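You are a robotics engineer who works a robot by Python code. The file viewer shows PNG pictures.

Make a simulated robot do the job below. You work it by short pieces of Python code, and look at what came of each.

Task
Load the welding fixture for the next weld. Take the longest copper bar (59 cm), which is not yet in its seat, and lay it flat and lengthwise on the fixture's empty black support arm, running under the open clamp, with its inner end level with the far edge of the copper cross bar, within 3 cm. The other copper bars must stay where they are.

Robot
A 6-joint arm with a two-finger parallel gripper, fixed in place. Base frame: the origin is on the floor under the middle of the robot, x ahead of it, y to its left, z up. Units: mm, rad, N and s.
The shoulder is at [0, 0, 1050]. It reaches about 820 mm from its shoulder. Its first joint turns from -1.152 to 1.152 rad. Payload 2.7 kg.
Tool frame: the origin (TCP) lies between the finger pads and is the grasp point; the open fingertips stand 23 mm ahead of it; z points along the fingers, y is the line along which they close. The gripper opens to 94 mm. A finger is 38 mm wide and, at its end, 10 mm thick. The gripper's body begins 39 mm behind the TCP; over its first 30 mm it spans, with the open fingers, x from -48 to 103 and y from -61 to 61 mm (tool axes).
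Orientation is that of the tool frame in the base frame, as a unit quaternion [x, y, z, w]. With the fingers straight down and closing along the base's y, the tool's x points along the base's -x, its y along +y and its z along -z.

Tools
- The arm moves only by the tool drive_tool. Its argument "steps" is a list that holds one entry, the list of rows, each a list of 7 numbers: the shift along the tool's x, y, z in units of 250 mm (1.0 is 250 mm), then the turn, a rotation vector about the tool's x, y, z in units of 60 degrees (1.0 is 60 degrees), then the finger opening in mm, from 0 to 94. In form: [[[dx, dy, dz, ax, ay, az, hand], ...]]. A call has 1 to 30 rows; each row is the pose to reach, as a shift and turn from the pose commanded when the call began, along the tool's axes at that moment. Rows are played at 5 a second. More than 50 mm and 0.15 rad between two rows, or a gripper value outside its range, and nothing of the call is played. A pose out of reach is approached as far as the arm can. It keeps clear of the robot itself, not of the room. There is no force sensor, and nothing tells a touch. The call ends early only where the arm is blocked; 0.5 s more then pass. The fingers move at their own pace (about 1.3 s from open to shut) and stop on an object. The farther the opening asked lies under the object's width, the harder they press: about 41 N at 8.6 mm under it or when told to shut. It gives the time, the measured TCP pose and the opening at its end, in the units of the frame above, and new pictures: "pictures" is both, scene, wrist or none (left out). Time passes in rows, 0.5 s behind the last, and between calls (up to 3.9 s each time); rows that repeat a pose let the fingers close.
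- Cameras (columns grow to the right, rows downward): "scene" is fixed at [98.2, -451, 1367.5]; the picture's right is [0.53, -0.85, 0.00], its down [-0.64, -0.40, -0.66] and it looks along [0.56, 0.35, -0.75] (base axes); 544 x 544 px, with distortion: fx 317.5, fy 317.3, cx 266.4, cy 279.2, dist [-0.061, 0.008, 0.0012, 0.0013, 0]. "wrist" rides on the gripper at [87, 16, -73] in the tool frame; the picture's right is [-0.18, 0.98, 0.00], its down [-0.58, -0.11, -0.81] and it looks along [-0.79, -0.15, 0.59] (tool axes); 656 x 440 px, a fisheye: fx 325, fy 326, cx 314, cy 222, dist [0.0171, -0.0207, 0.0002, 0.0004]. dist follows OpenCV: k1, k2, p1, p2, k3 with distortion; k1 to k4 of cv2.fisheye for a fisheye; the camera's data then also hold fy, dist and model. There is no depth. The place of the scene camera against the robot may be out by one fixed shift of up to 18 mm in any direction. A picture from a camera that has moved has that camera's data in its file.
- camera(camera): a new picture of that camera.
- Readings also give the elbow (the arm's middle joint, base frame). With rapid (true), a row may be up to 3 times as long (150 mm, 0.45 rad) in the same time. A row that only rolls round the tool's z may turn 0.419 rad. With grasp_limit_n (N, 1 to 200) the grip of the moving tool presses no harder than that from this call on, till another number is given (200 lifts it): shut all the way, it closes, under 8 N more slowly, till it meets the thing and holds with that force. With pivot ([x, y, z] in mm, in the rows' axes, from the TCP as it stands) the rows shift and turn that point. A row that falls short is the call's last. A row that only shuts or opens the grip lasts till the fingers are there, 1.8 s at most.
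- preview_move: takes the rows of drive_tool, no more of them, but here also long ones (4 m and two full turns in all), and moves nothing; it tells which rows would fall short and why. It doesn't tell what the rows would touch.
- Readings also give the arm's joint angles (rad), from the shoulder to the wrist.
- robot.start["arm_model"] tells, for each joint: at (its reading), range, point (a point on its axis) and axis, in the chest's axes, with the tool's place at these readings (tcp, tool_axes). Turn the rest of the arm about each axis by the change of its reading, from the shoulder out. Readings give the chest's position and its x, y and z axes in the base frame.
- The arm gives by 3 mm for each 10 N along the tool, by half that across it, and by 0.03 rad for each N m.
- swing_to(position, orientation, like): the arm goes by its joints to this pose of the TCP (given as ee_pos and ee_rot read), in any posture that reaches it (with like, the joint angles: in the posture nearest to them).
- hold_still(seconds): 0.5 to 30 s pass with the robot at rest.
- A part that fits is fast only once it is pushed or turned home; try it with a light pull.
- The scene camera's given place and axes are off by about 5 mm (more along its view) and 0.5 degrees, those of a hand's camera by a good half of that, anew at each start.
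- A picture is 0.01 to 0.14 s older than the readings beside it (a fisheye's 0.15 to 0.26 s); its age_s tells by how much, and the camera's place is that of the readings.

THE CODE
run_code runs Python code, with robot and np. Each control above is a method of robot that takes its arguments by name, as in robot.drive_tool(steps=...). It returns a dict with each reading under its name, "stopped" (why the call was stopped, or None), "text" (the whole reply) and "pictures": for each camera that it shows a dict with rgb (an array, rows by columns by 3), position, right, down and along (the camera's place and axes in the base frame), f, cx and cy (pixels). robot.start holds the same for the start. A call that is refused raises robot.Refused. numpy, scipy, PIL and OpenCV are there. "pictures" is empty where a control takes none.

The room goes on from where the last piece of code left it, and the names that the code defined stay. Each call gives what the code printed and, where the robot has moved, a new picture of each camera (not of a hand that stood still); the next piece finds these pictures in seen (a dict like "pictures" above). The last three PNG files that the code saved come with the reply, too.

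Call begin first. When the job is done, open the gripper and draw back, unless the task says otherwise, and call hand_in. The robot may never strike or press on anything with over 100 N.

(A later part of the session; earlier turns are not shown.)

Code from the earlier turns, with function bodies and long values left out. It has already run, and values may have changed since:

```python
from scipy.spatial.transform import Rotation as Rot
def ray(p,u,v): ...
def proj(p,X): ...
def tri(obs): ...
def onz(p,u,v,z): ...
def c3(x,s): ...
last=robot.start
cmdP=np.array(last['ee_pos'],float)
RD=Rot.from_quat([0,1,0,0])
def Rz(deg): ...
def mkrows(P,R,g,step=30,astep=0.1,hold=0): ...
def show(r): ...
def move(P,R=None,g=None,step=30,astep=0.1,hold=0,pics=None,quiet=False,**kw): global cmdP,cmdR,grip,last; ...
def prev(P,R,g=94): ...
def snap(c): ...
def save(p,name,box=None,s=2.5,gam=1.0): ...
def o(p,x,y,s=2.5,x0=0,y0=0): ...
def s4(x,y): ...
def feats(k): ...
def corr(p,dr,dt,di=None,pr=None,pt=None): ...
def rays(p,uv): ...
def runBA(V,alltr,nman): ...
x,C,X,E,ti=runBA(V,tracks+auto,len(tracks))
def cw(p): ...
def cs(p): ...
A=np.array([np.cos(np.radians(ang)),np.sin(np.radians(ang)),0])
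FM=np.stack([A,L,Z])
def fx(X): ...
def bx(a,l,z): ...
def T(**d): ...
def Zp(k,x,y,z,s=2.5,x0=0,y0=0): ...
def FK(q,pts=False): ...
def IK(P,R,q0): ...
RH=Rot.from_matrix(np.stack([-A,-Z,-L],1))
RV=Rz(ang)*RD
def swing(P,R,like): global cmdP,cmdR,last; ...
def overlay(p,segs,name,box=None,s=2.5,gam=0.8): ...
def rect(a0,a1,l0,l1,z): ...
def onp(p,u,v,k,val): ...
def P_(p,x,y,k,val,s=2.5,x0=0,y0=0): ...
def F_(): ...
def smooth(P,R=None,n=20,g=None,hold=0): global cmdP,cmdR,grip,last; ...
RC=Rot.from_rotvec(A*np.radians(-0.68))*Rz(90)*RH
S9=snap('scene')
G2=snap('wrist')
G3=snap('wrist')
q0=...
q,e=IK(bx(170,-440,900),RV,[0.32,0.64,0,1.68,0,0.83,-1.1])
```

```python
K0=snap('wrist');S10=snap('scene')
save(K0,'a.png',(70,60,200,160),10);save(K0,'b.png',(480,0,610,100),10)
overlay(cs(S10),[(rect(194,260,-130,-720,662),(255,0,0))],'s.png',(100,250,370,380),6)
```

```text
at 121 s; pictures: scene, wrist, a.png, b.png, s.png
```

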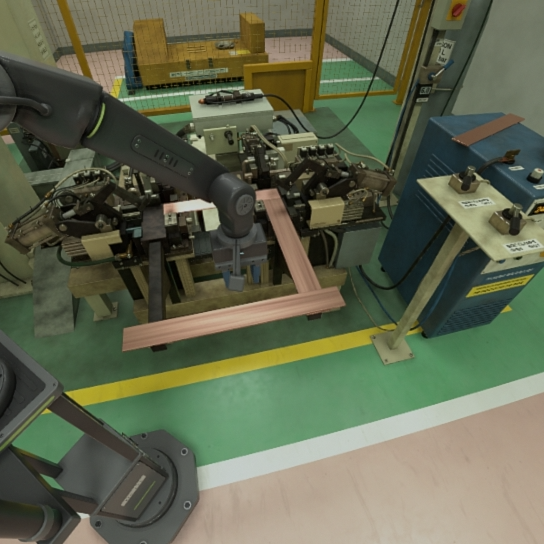

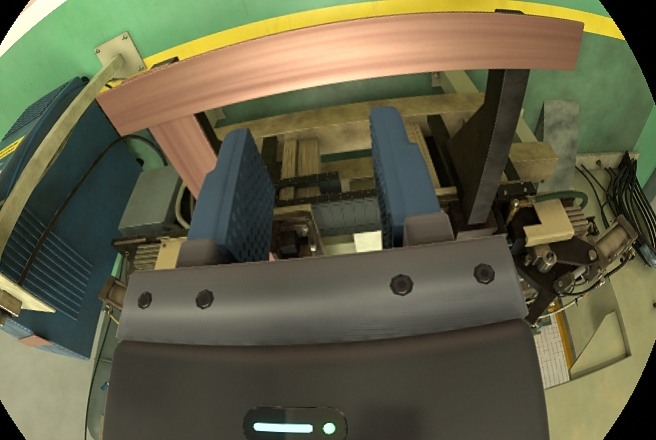

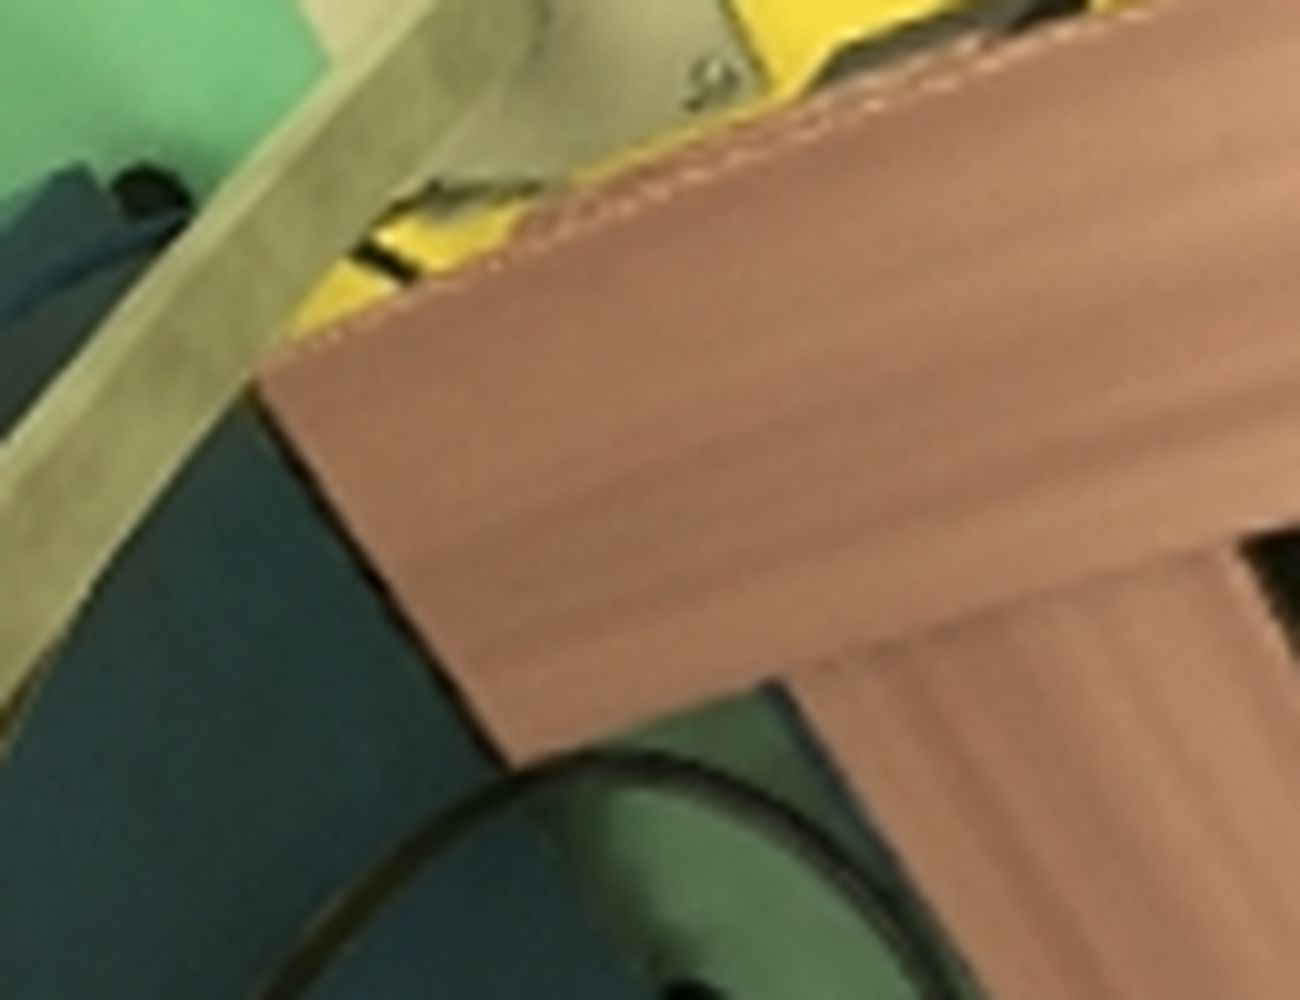

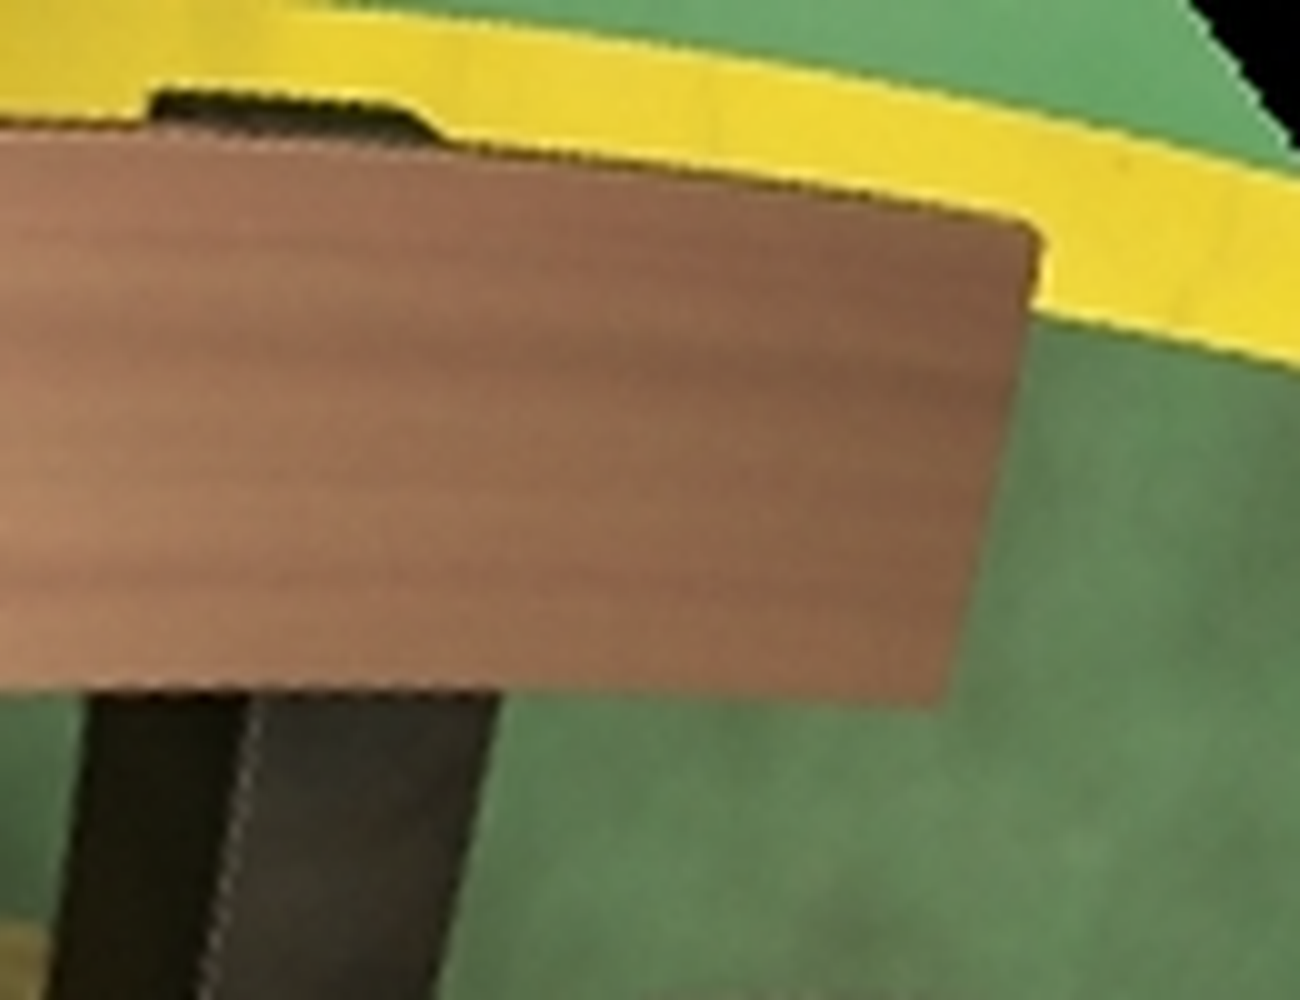

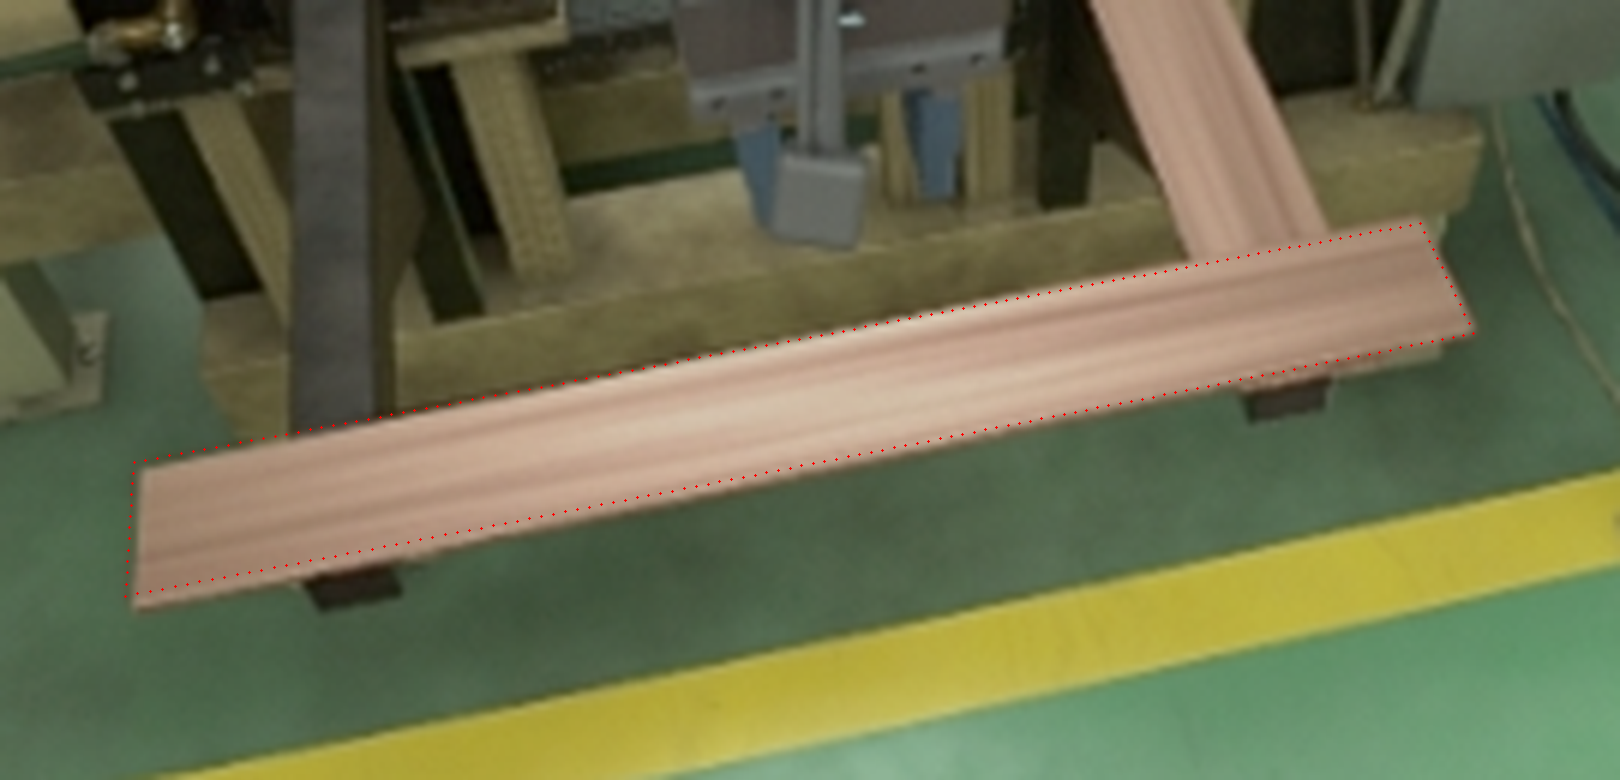

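```python
k=cw(K0);c=cs(S10)
cor=[((257,372,70,60),(1473,333)),((513,768,70,60),(1421,221)),((1042,240,480,0),(132,607)),((940,712,480,0),(139,470))]
for w,s in cor:
    X_,e=tri([o(k,w[0],w[1],10,w[2],w[3]),o(c,s[0],s[1],6,100,250)])
    zz=665.5 if w[2]==70 else 658.5
    print(fx(X_),e,P_(k,w[0],w[1],2,zz,10,w[2],w[3]),P_(c,s[0],s[1],2,zz,6,100,250))
r=move(bx(227,-425,820),Rz(134.9)*RD,g=94)
K1=snap('wrist')
overlay(cw(K1),[(rect(194,260,-130,-720,662),(255,0,0))],'a.png')
```

```text
[ 194.9 -720.4  661.3] [0.5, 0.5] [ 193.8 -716.9  665.5] [ 191.7 -718.2  665.5]
[ 262.9 -721.9  661.2] [1.1, 1.1] [ 261.7 -718.7  665.5] [ 258.4 -719.3  665.5]
[ 193.  -130.2  655.7] [1.0, 1.0] [ 192.9 -131.9  658.5] [ 190.2 -131.8  658.5]
[ 261.1 -129.7  655.7] [1.1, 1.1] [ 260.7 -131.5  658.5] [ 257.8 -131.3  658.5]
{'t': 124.6, 'ee_pos': [461.2, -141.3, 820.0], 'ee_rot': [0.924, -0.383, 0.0, 0.002], 'finger_gap': 93.6, 'joint angles': [0.195, 0.883, 0.0, 1.614, -0.002, 0.646, -2.548], 'stopped': None}
  err [ 0.4 -0.5  0. ] [-0.21  0.09  0.07]
at 125 s; pictures: scene, wrist, a.png
```

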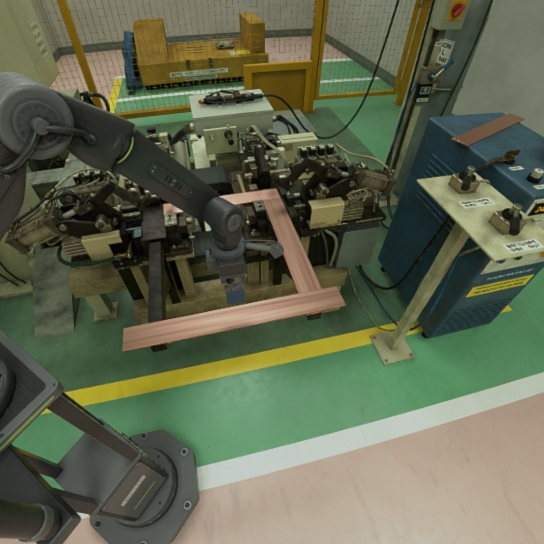

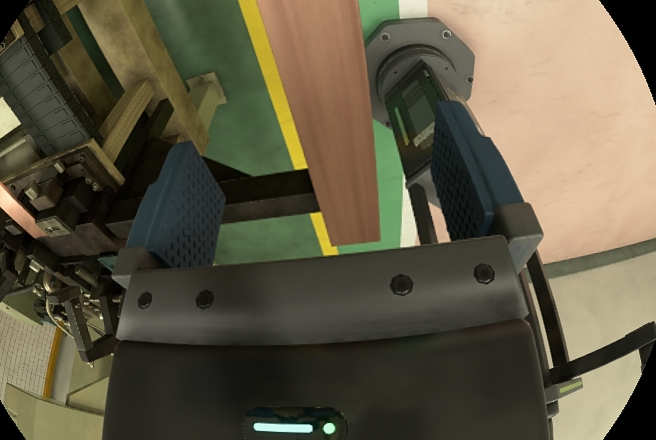

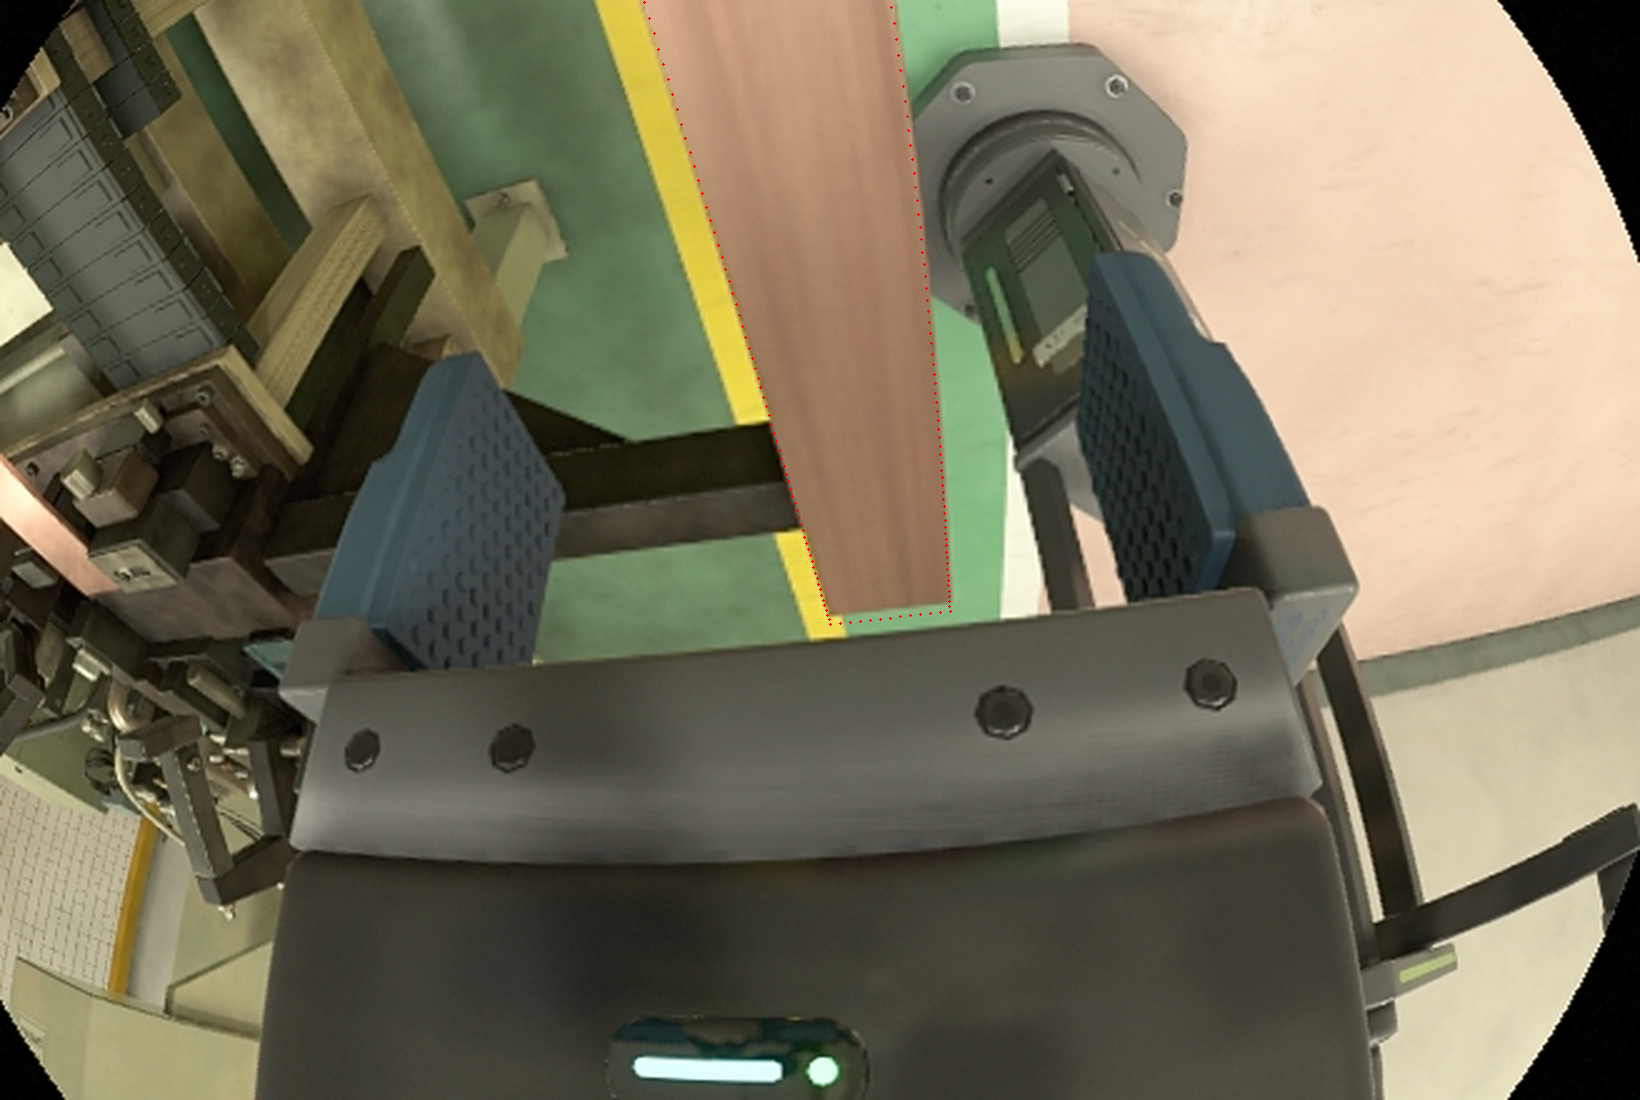

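```python
RG=Rot.from_rotvec(A*np.radians(-0.68))*Rz(135.0)*RD
smooth(bx(227.5,-425.5,700),RG,n=10)
smooth(bx(227.5,-425.5,659),RG,n=8)
r=move(cmdP,g=74,hold=3)
r=move(cmdP,g=0,hold=6)
K2=snap('wrist');print(F_())
smooth(bx(227.5,-425.5,677),RG,n=10)
robot.hold_still(seconds=1.5)
K3=snap('wrist');S11=snap('scene')
save(K2,'a.png');save(K3,'b.png')
overlay(cs(S11),[(rect(194,260,-130,-720,680),(255,0,0))],'s.png',(100,250,370,380),6)
```

```text
127.5 [ 228.6 -424.4  699.3] gap 93.6 [0.19, 1.189, 0.0, 1.484, -0.016, 0.461, -2.532] err [ 1.1  1.1 -0.7] [0.  0.1 0.1] None
129.4 [ 226.8 -424.8  659.2] gap 93.6 [0.192, 1.297, 0.0, 1.408, -0.016, 0.428, -2.532] err [-0.7  0.7  0.2] [ 0.   0.1 -0. ] None
{'t': 130.8, 'ee_pos': [460.5, -140.8, 659.2], 'ee_rot': [0.924, -0.383, 0.005, 0.003], 'finger_gap': 73.4, 'joint angles': [0.192, 1.297, 0.0, 1.408, -0.016, 0.428, -2.532], 'stopped': None}
  err [-1.   0.   0.2] [-0.05  0.08 -0.03]
{'t': 132.8, 'ee_pos': [460.4, -140.9, 659.1], 'ee_rot': [0.924, -0.382, 0.005, 0.003], 'finger_gap': 68.7, 'joint angles': [0.192, 1.297, 0.0, 1.408, -0.017, 0.428, -2.534], 'stopped': None}
  err [-1.1 -0.1  0.1] [-0.06  0.08  0.08]
[ 226.7 -424.8  659.1]
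135.8 [ 227.4 -425.6  676.8] gap 68.7 [0.192, 1.248, 0.0, 1.442, -0.016, 0.443, -2.534] err [-0.1 -0.1 -0.2] [0.1 0.1 0.1] None
at 138 s; pictures: scene, wrist, a.png, b.png, s.png
```

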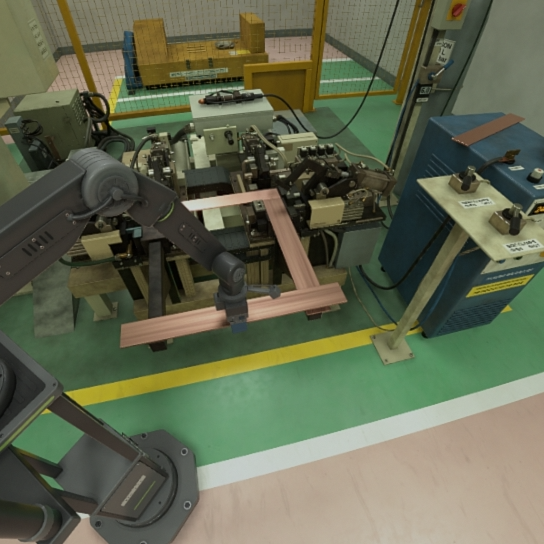

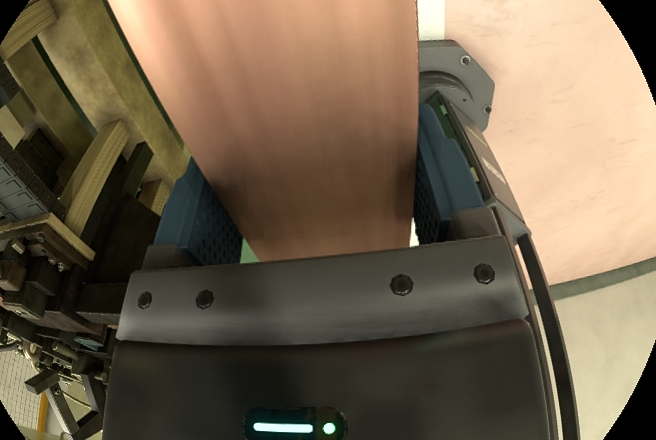

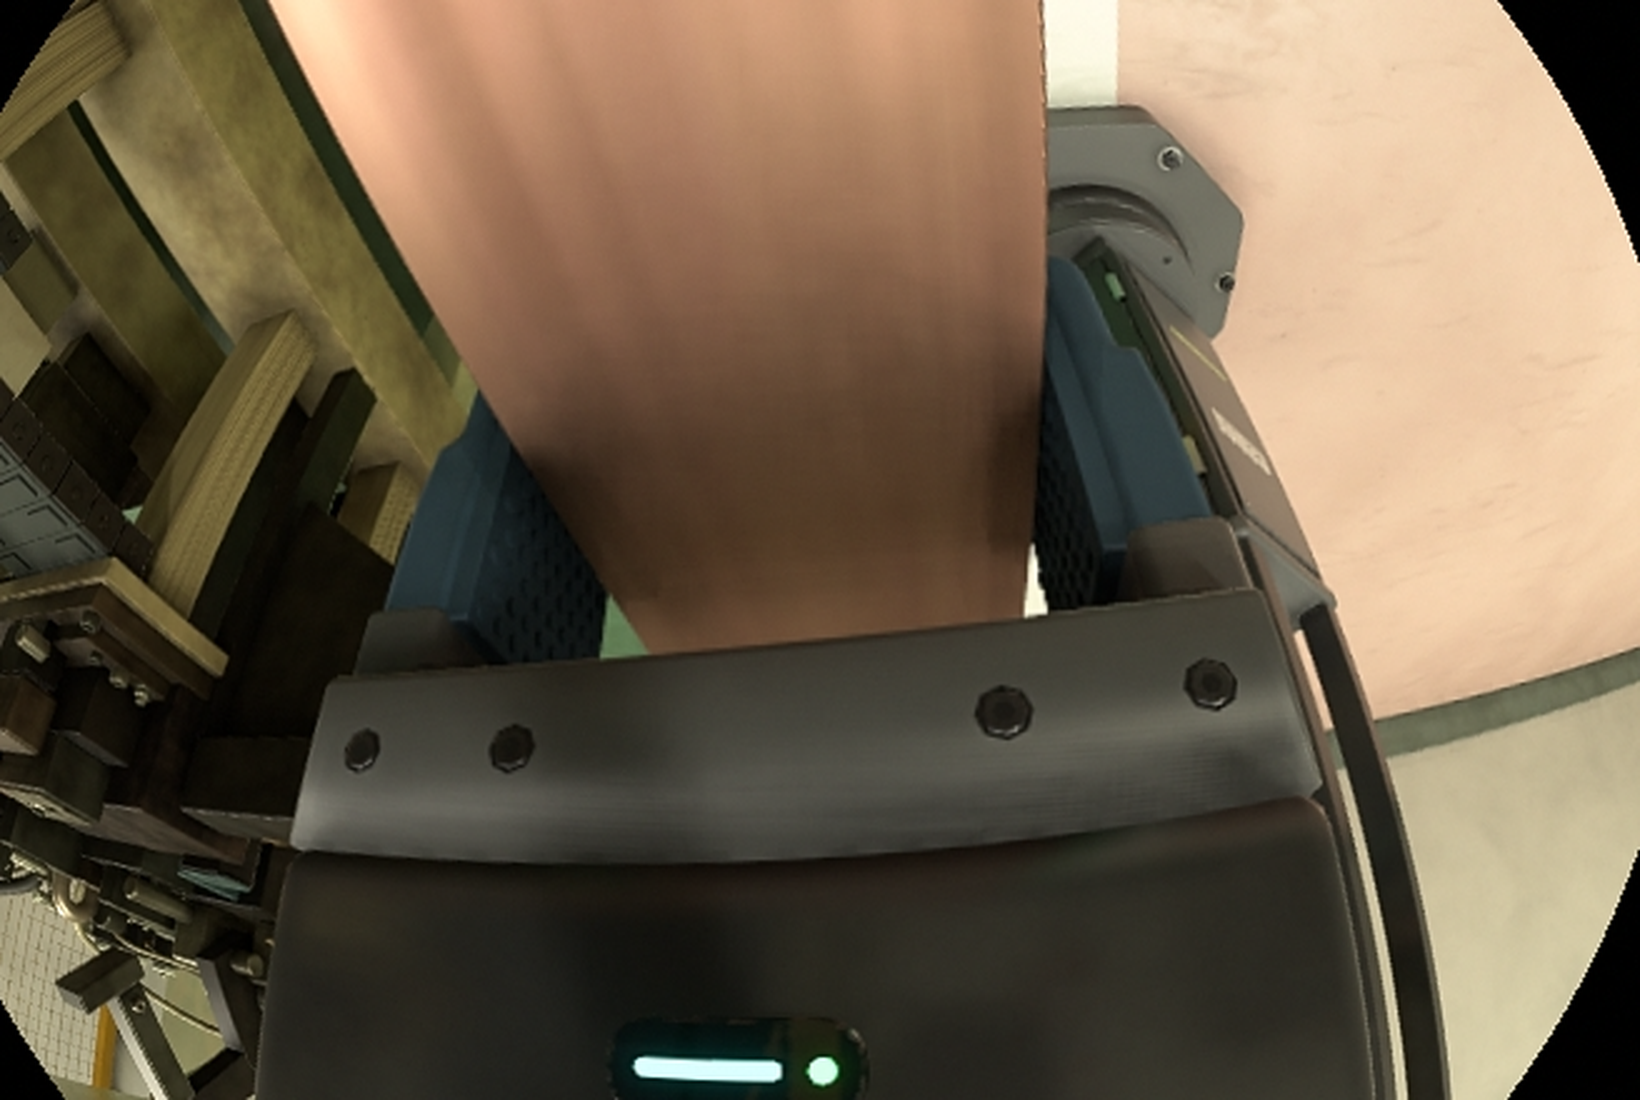

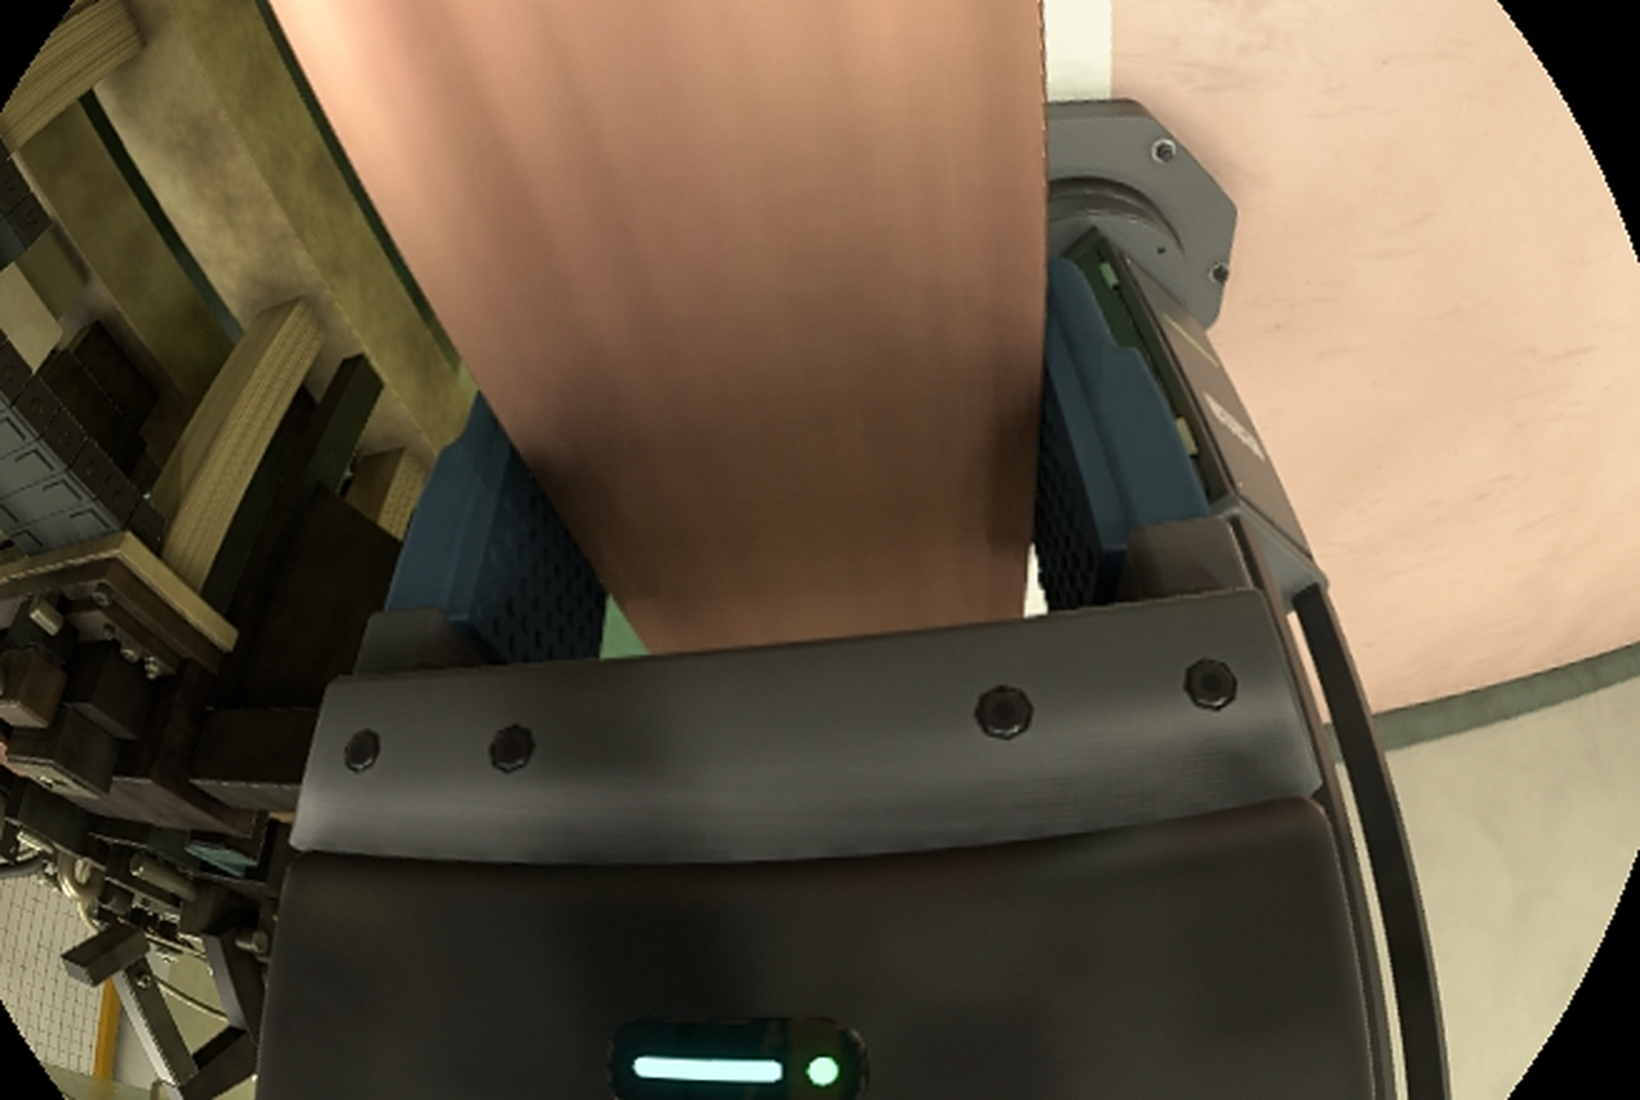

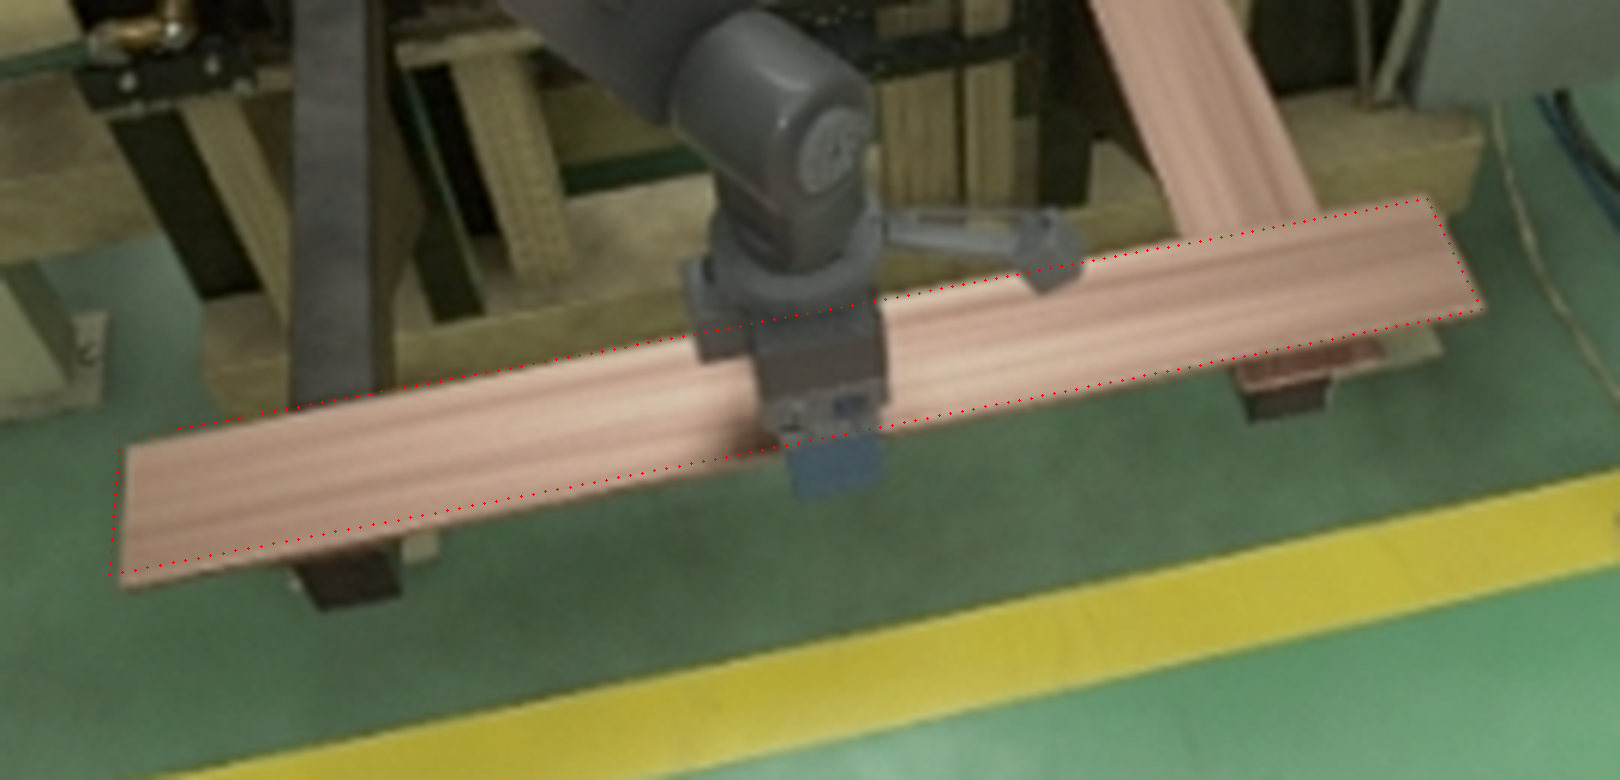

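```python
def TT(*obs):
    X_,e=tri(obs);return fx(X_),e
w7=lambda x,y:o(C['W7'],x,y,8,480,10);w2=lambda x,y:o(C['W2'],x,y,9,290,100);w3=lambda x,y:o(C['W3'],x,y,8,70,20)
print('cyl end',TT(w7(900,515),w2(680,635),w3(660,700)))
print('blue near',TT(w7(328,298),w2(663,238),w3(950,403)))
print('blue far',TT(w7(583,368),w2(678,412),w3(815,522)))
print('cross near',TT(w7(652,787),w2(362,597),w3(459,440)))
print('clamp low',TT(w7(768,707),w2(613,612),w3(668,625)),TT(w7(835,700),w2(655,640),w3(668,660)))
print('end stop',TT(w2(424,878),w3(305,685),o(C['S'],268,383,5,100,150)))
smooth(bx(227.5,-425.5,720),RG,n=8)
smooth(bx(285,-380,720),RV,n=30)
S12=snap('scene');K4=snap('wrist')
overlay(cs(S12),[(rect(285-295,285+295,-380+34.3,-380-34.3,722.5),(255,0,0))],'s.png',(100,180,370,430),6)
```

```text
cyl end (array([ 705.3, -168.9,  692.4]), [1.3, 2.0, 1.2])
blue near (array([ 611.1, -172. ,  662.8]), [1.1, 1.0, 0.4])
blue far (array([ 655.9, -170.3,  668.4]), [0.6, 1.3, 1.3])
cross near (array([ 717.3, -245.4,  658.5]), [0.2, 0.5, 0.3])
clamp low (array([ 657.3, -188.3,  729.7]), [0.3, 1.2, 0.9]) (array([ 661.3, -181.5,  735. ]), [1.2, 0.8, 1.9])
end stop (array([ 832. , -215.8,  602.5]), [44.0, 27.5, 71.4])
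140.3 [ 227.9 -424.8  719.9] gap 68.7 [0.192, 1.131, 0.0, 1.52, -0.014, 0.483, -2.536] err [ 0.4  0.7 -0.1] [0.1 0.1 0.1] None
146.5 [ 284.4 -379.3  718.6] gap 68.7 [0.04, 1.124, 0.0, 1.539, -0.009, 0.487, -0.815] err [-0.6  0.7 -1.4] [ 0.2  0.5 -0.1] None
at 148 s; pictures: scene, wrist, s.png
```

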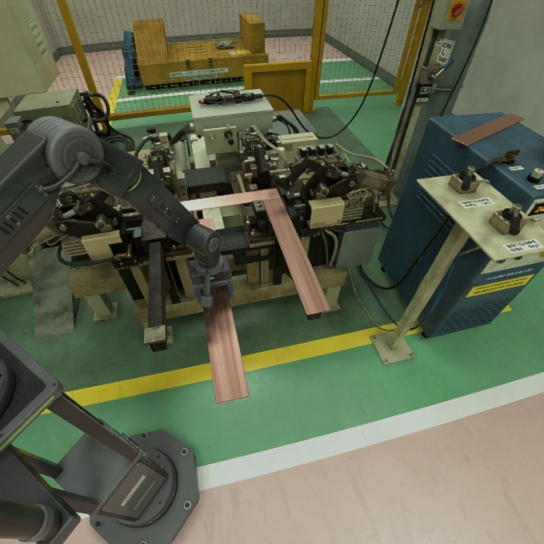

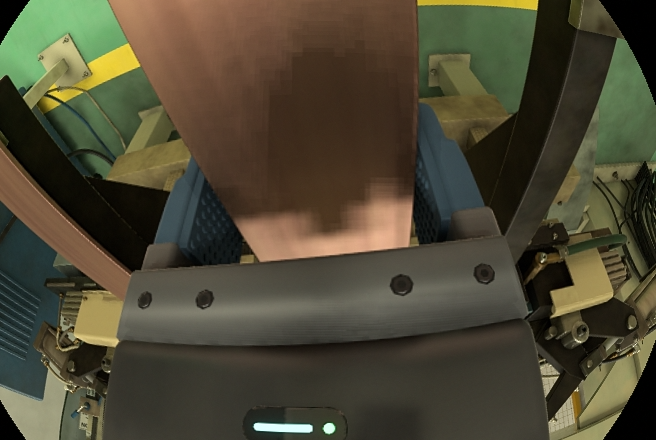

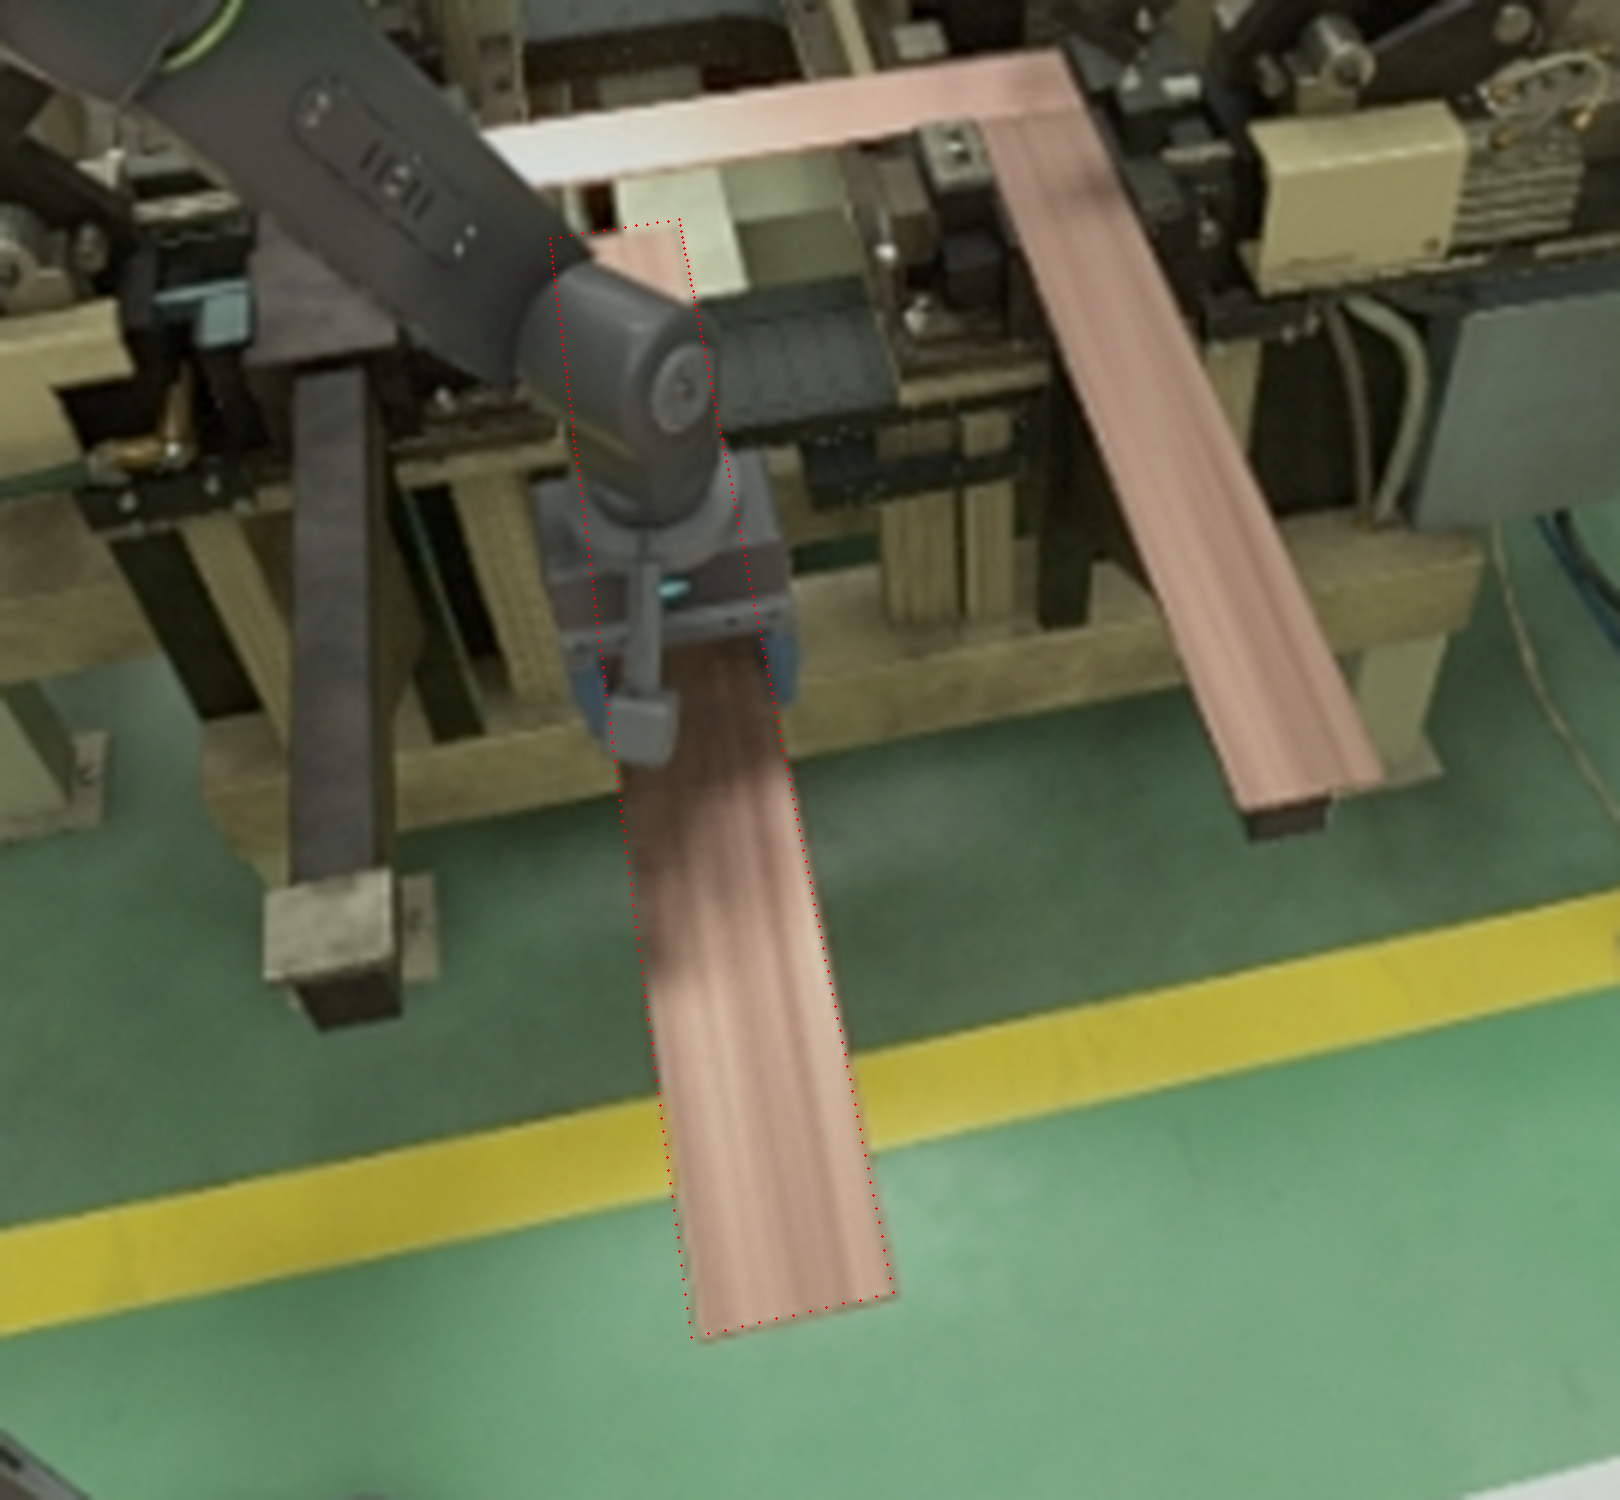

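```python
smooth(bx(345,-208,705),RV,n=22)
smooth(bx(350,-208,682),RV,n=8)
S13=snap('scene');K5=snap('wrist')
def barseg():
    P=np.array(last['ee_pos']);R=Rot.from_quat(last['ee_rot'])
    return [tuple(FM@(P+R.apply([x_,y_,-2.5]))) for x_,y_ in [(-295,34.3),(295,34.3),(295,-34.3),(-295,-34.3),(-295,34.3)]]
print(np.round(barseg(),1))
overlay(cs(S13),[(barseg(),(255,0,0))],'s.png',(90,170,250,420),6)
```

```text
152.4 [ 345.7 -208.   705.4] gap 68.7 [-0.361, 1.066, 0.0, 1.824, 0.007, 0.257, -0.431] err [0.7 0.  0.4] [0.2 0.3 0.1] None
154.1 [ 350.4 -207.8  681.6] gap 68.7 [-0.367, 1.138, 0.0, 1.765, 0.009, 0.241, -0.428] err [ 0.4  0.2 -0.4] [0.2 0.2 0.1] None
[[ 645.3 -172.9  683.4]
 [  55.3 -174.2  685.1]
 [  55.5 -242.8  684.8]
 [ 645.5 -241.5  683.1]
 [ 645.3 -172.9  683.4]]
at 155 s; pictures: scene, wrist, s.png
```

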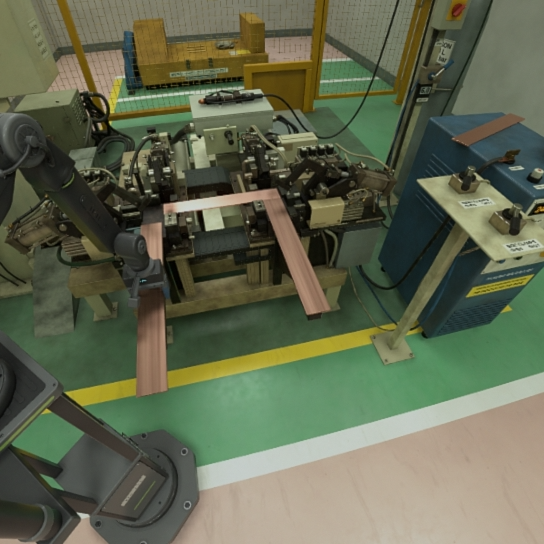

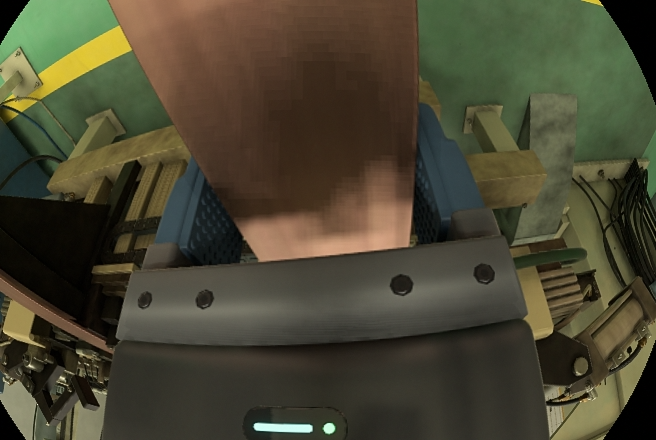

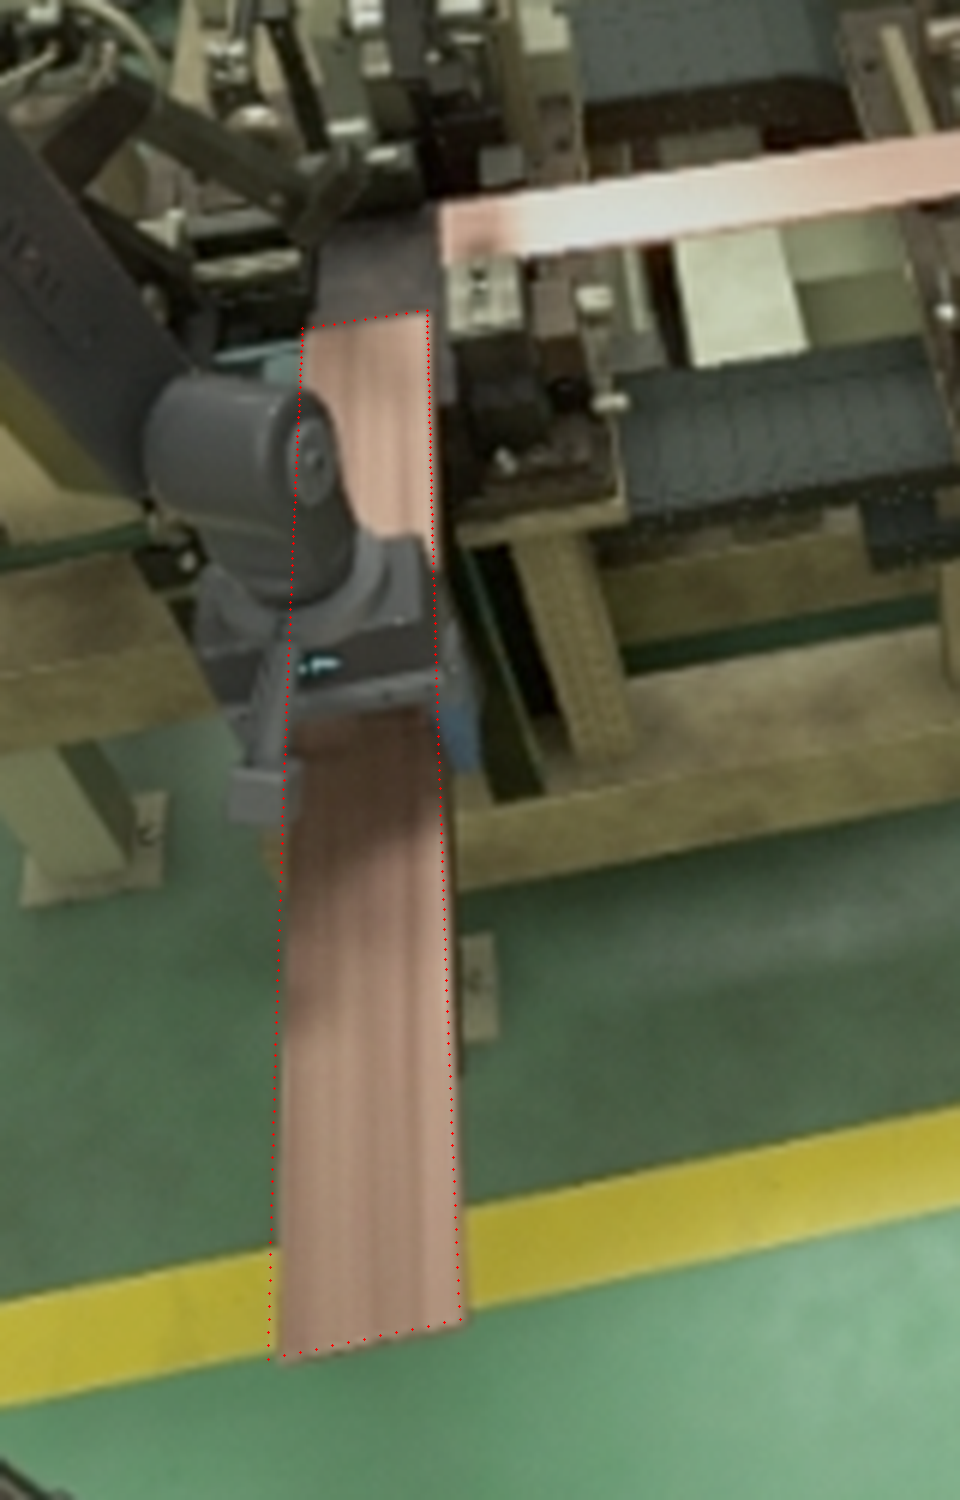

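```python
print('seat far',Zp('W7',1000,570,653,8,480,10),Zp('W7',915,710,653,8,480,10),Zp('W8',1618,290,653),Zp('W8',1590,350,653),Zp('W3',350,620,653,8,70,20))
smooth(bx(465,-210,680),RV,n=20)
S14=snap('scene')
print(np.round(barseg(),1))
overlay(cs(S14),[(barseg(),(255,0,0))],'s.png',(90,170,250,420),6)
save(S14,'a.png',(125,180,205,250),16,0.7)
```

```text
seat far [ 782.8 -186.7  653. ] [ 778.1 -219.5  653. ] [ 779.6 -191.   653. ] [ 787.8 -237.4  653. ] [ 788.6 -233.3  653. ]
159.4 [ 464.2 -210.4  680.3] gap 68.7 [-0.454, 1.293, 0.0, 1.302, 0.003, 0.543, -0.333] err [-0.8 -0.4  0.3] [-0.1 -0.2  0.1] None
[[ 759.1 -175.4  683.8]
 [ 169.1 -176.8  681.7]
 [ 169.2 -245.4  681.8]
 [ 759.2 -244.   683.9]
 [ 759.1 -175.4  683.8]]
at 160 s; pictures: scene, wrist, s.png, a.png
```

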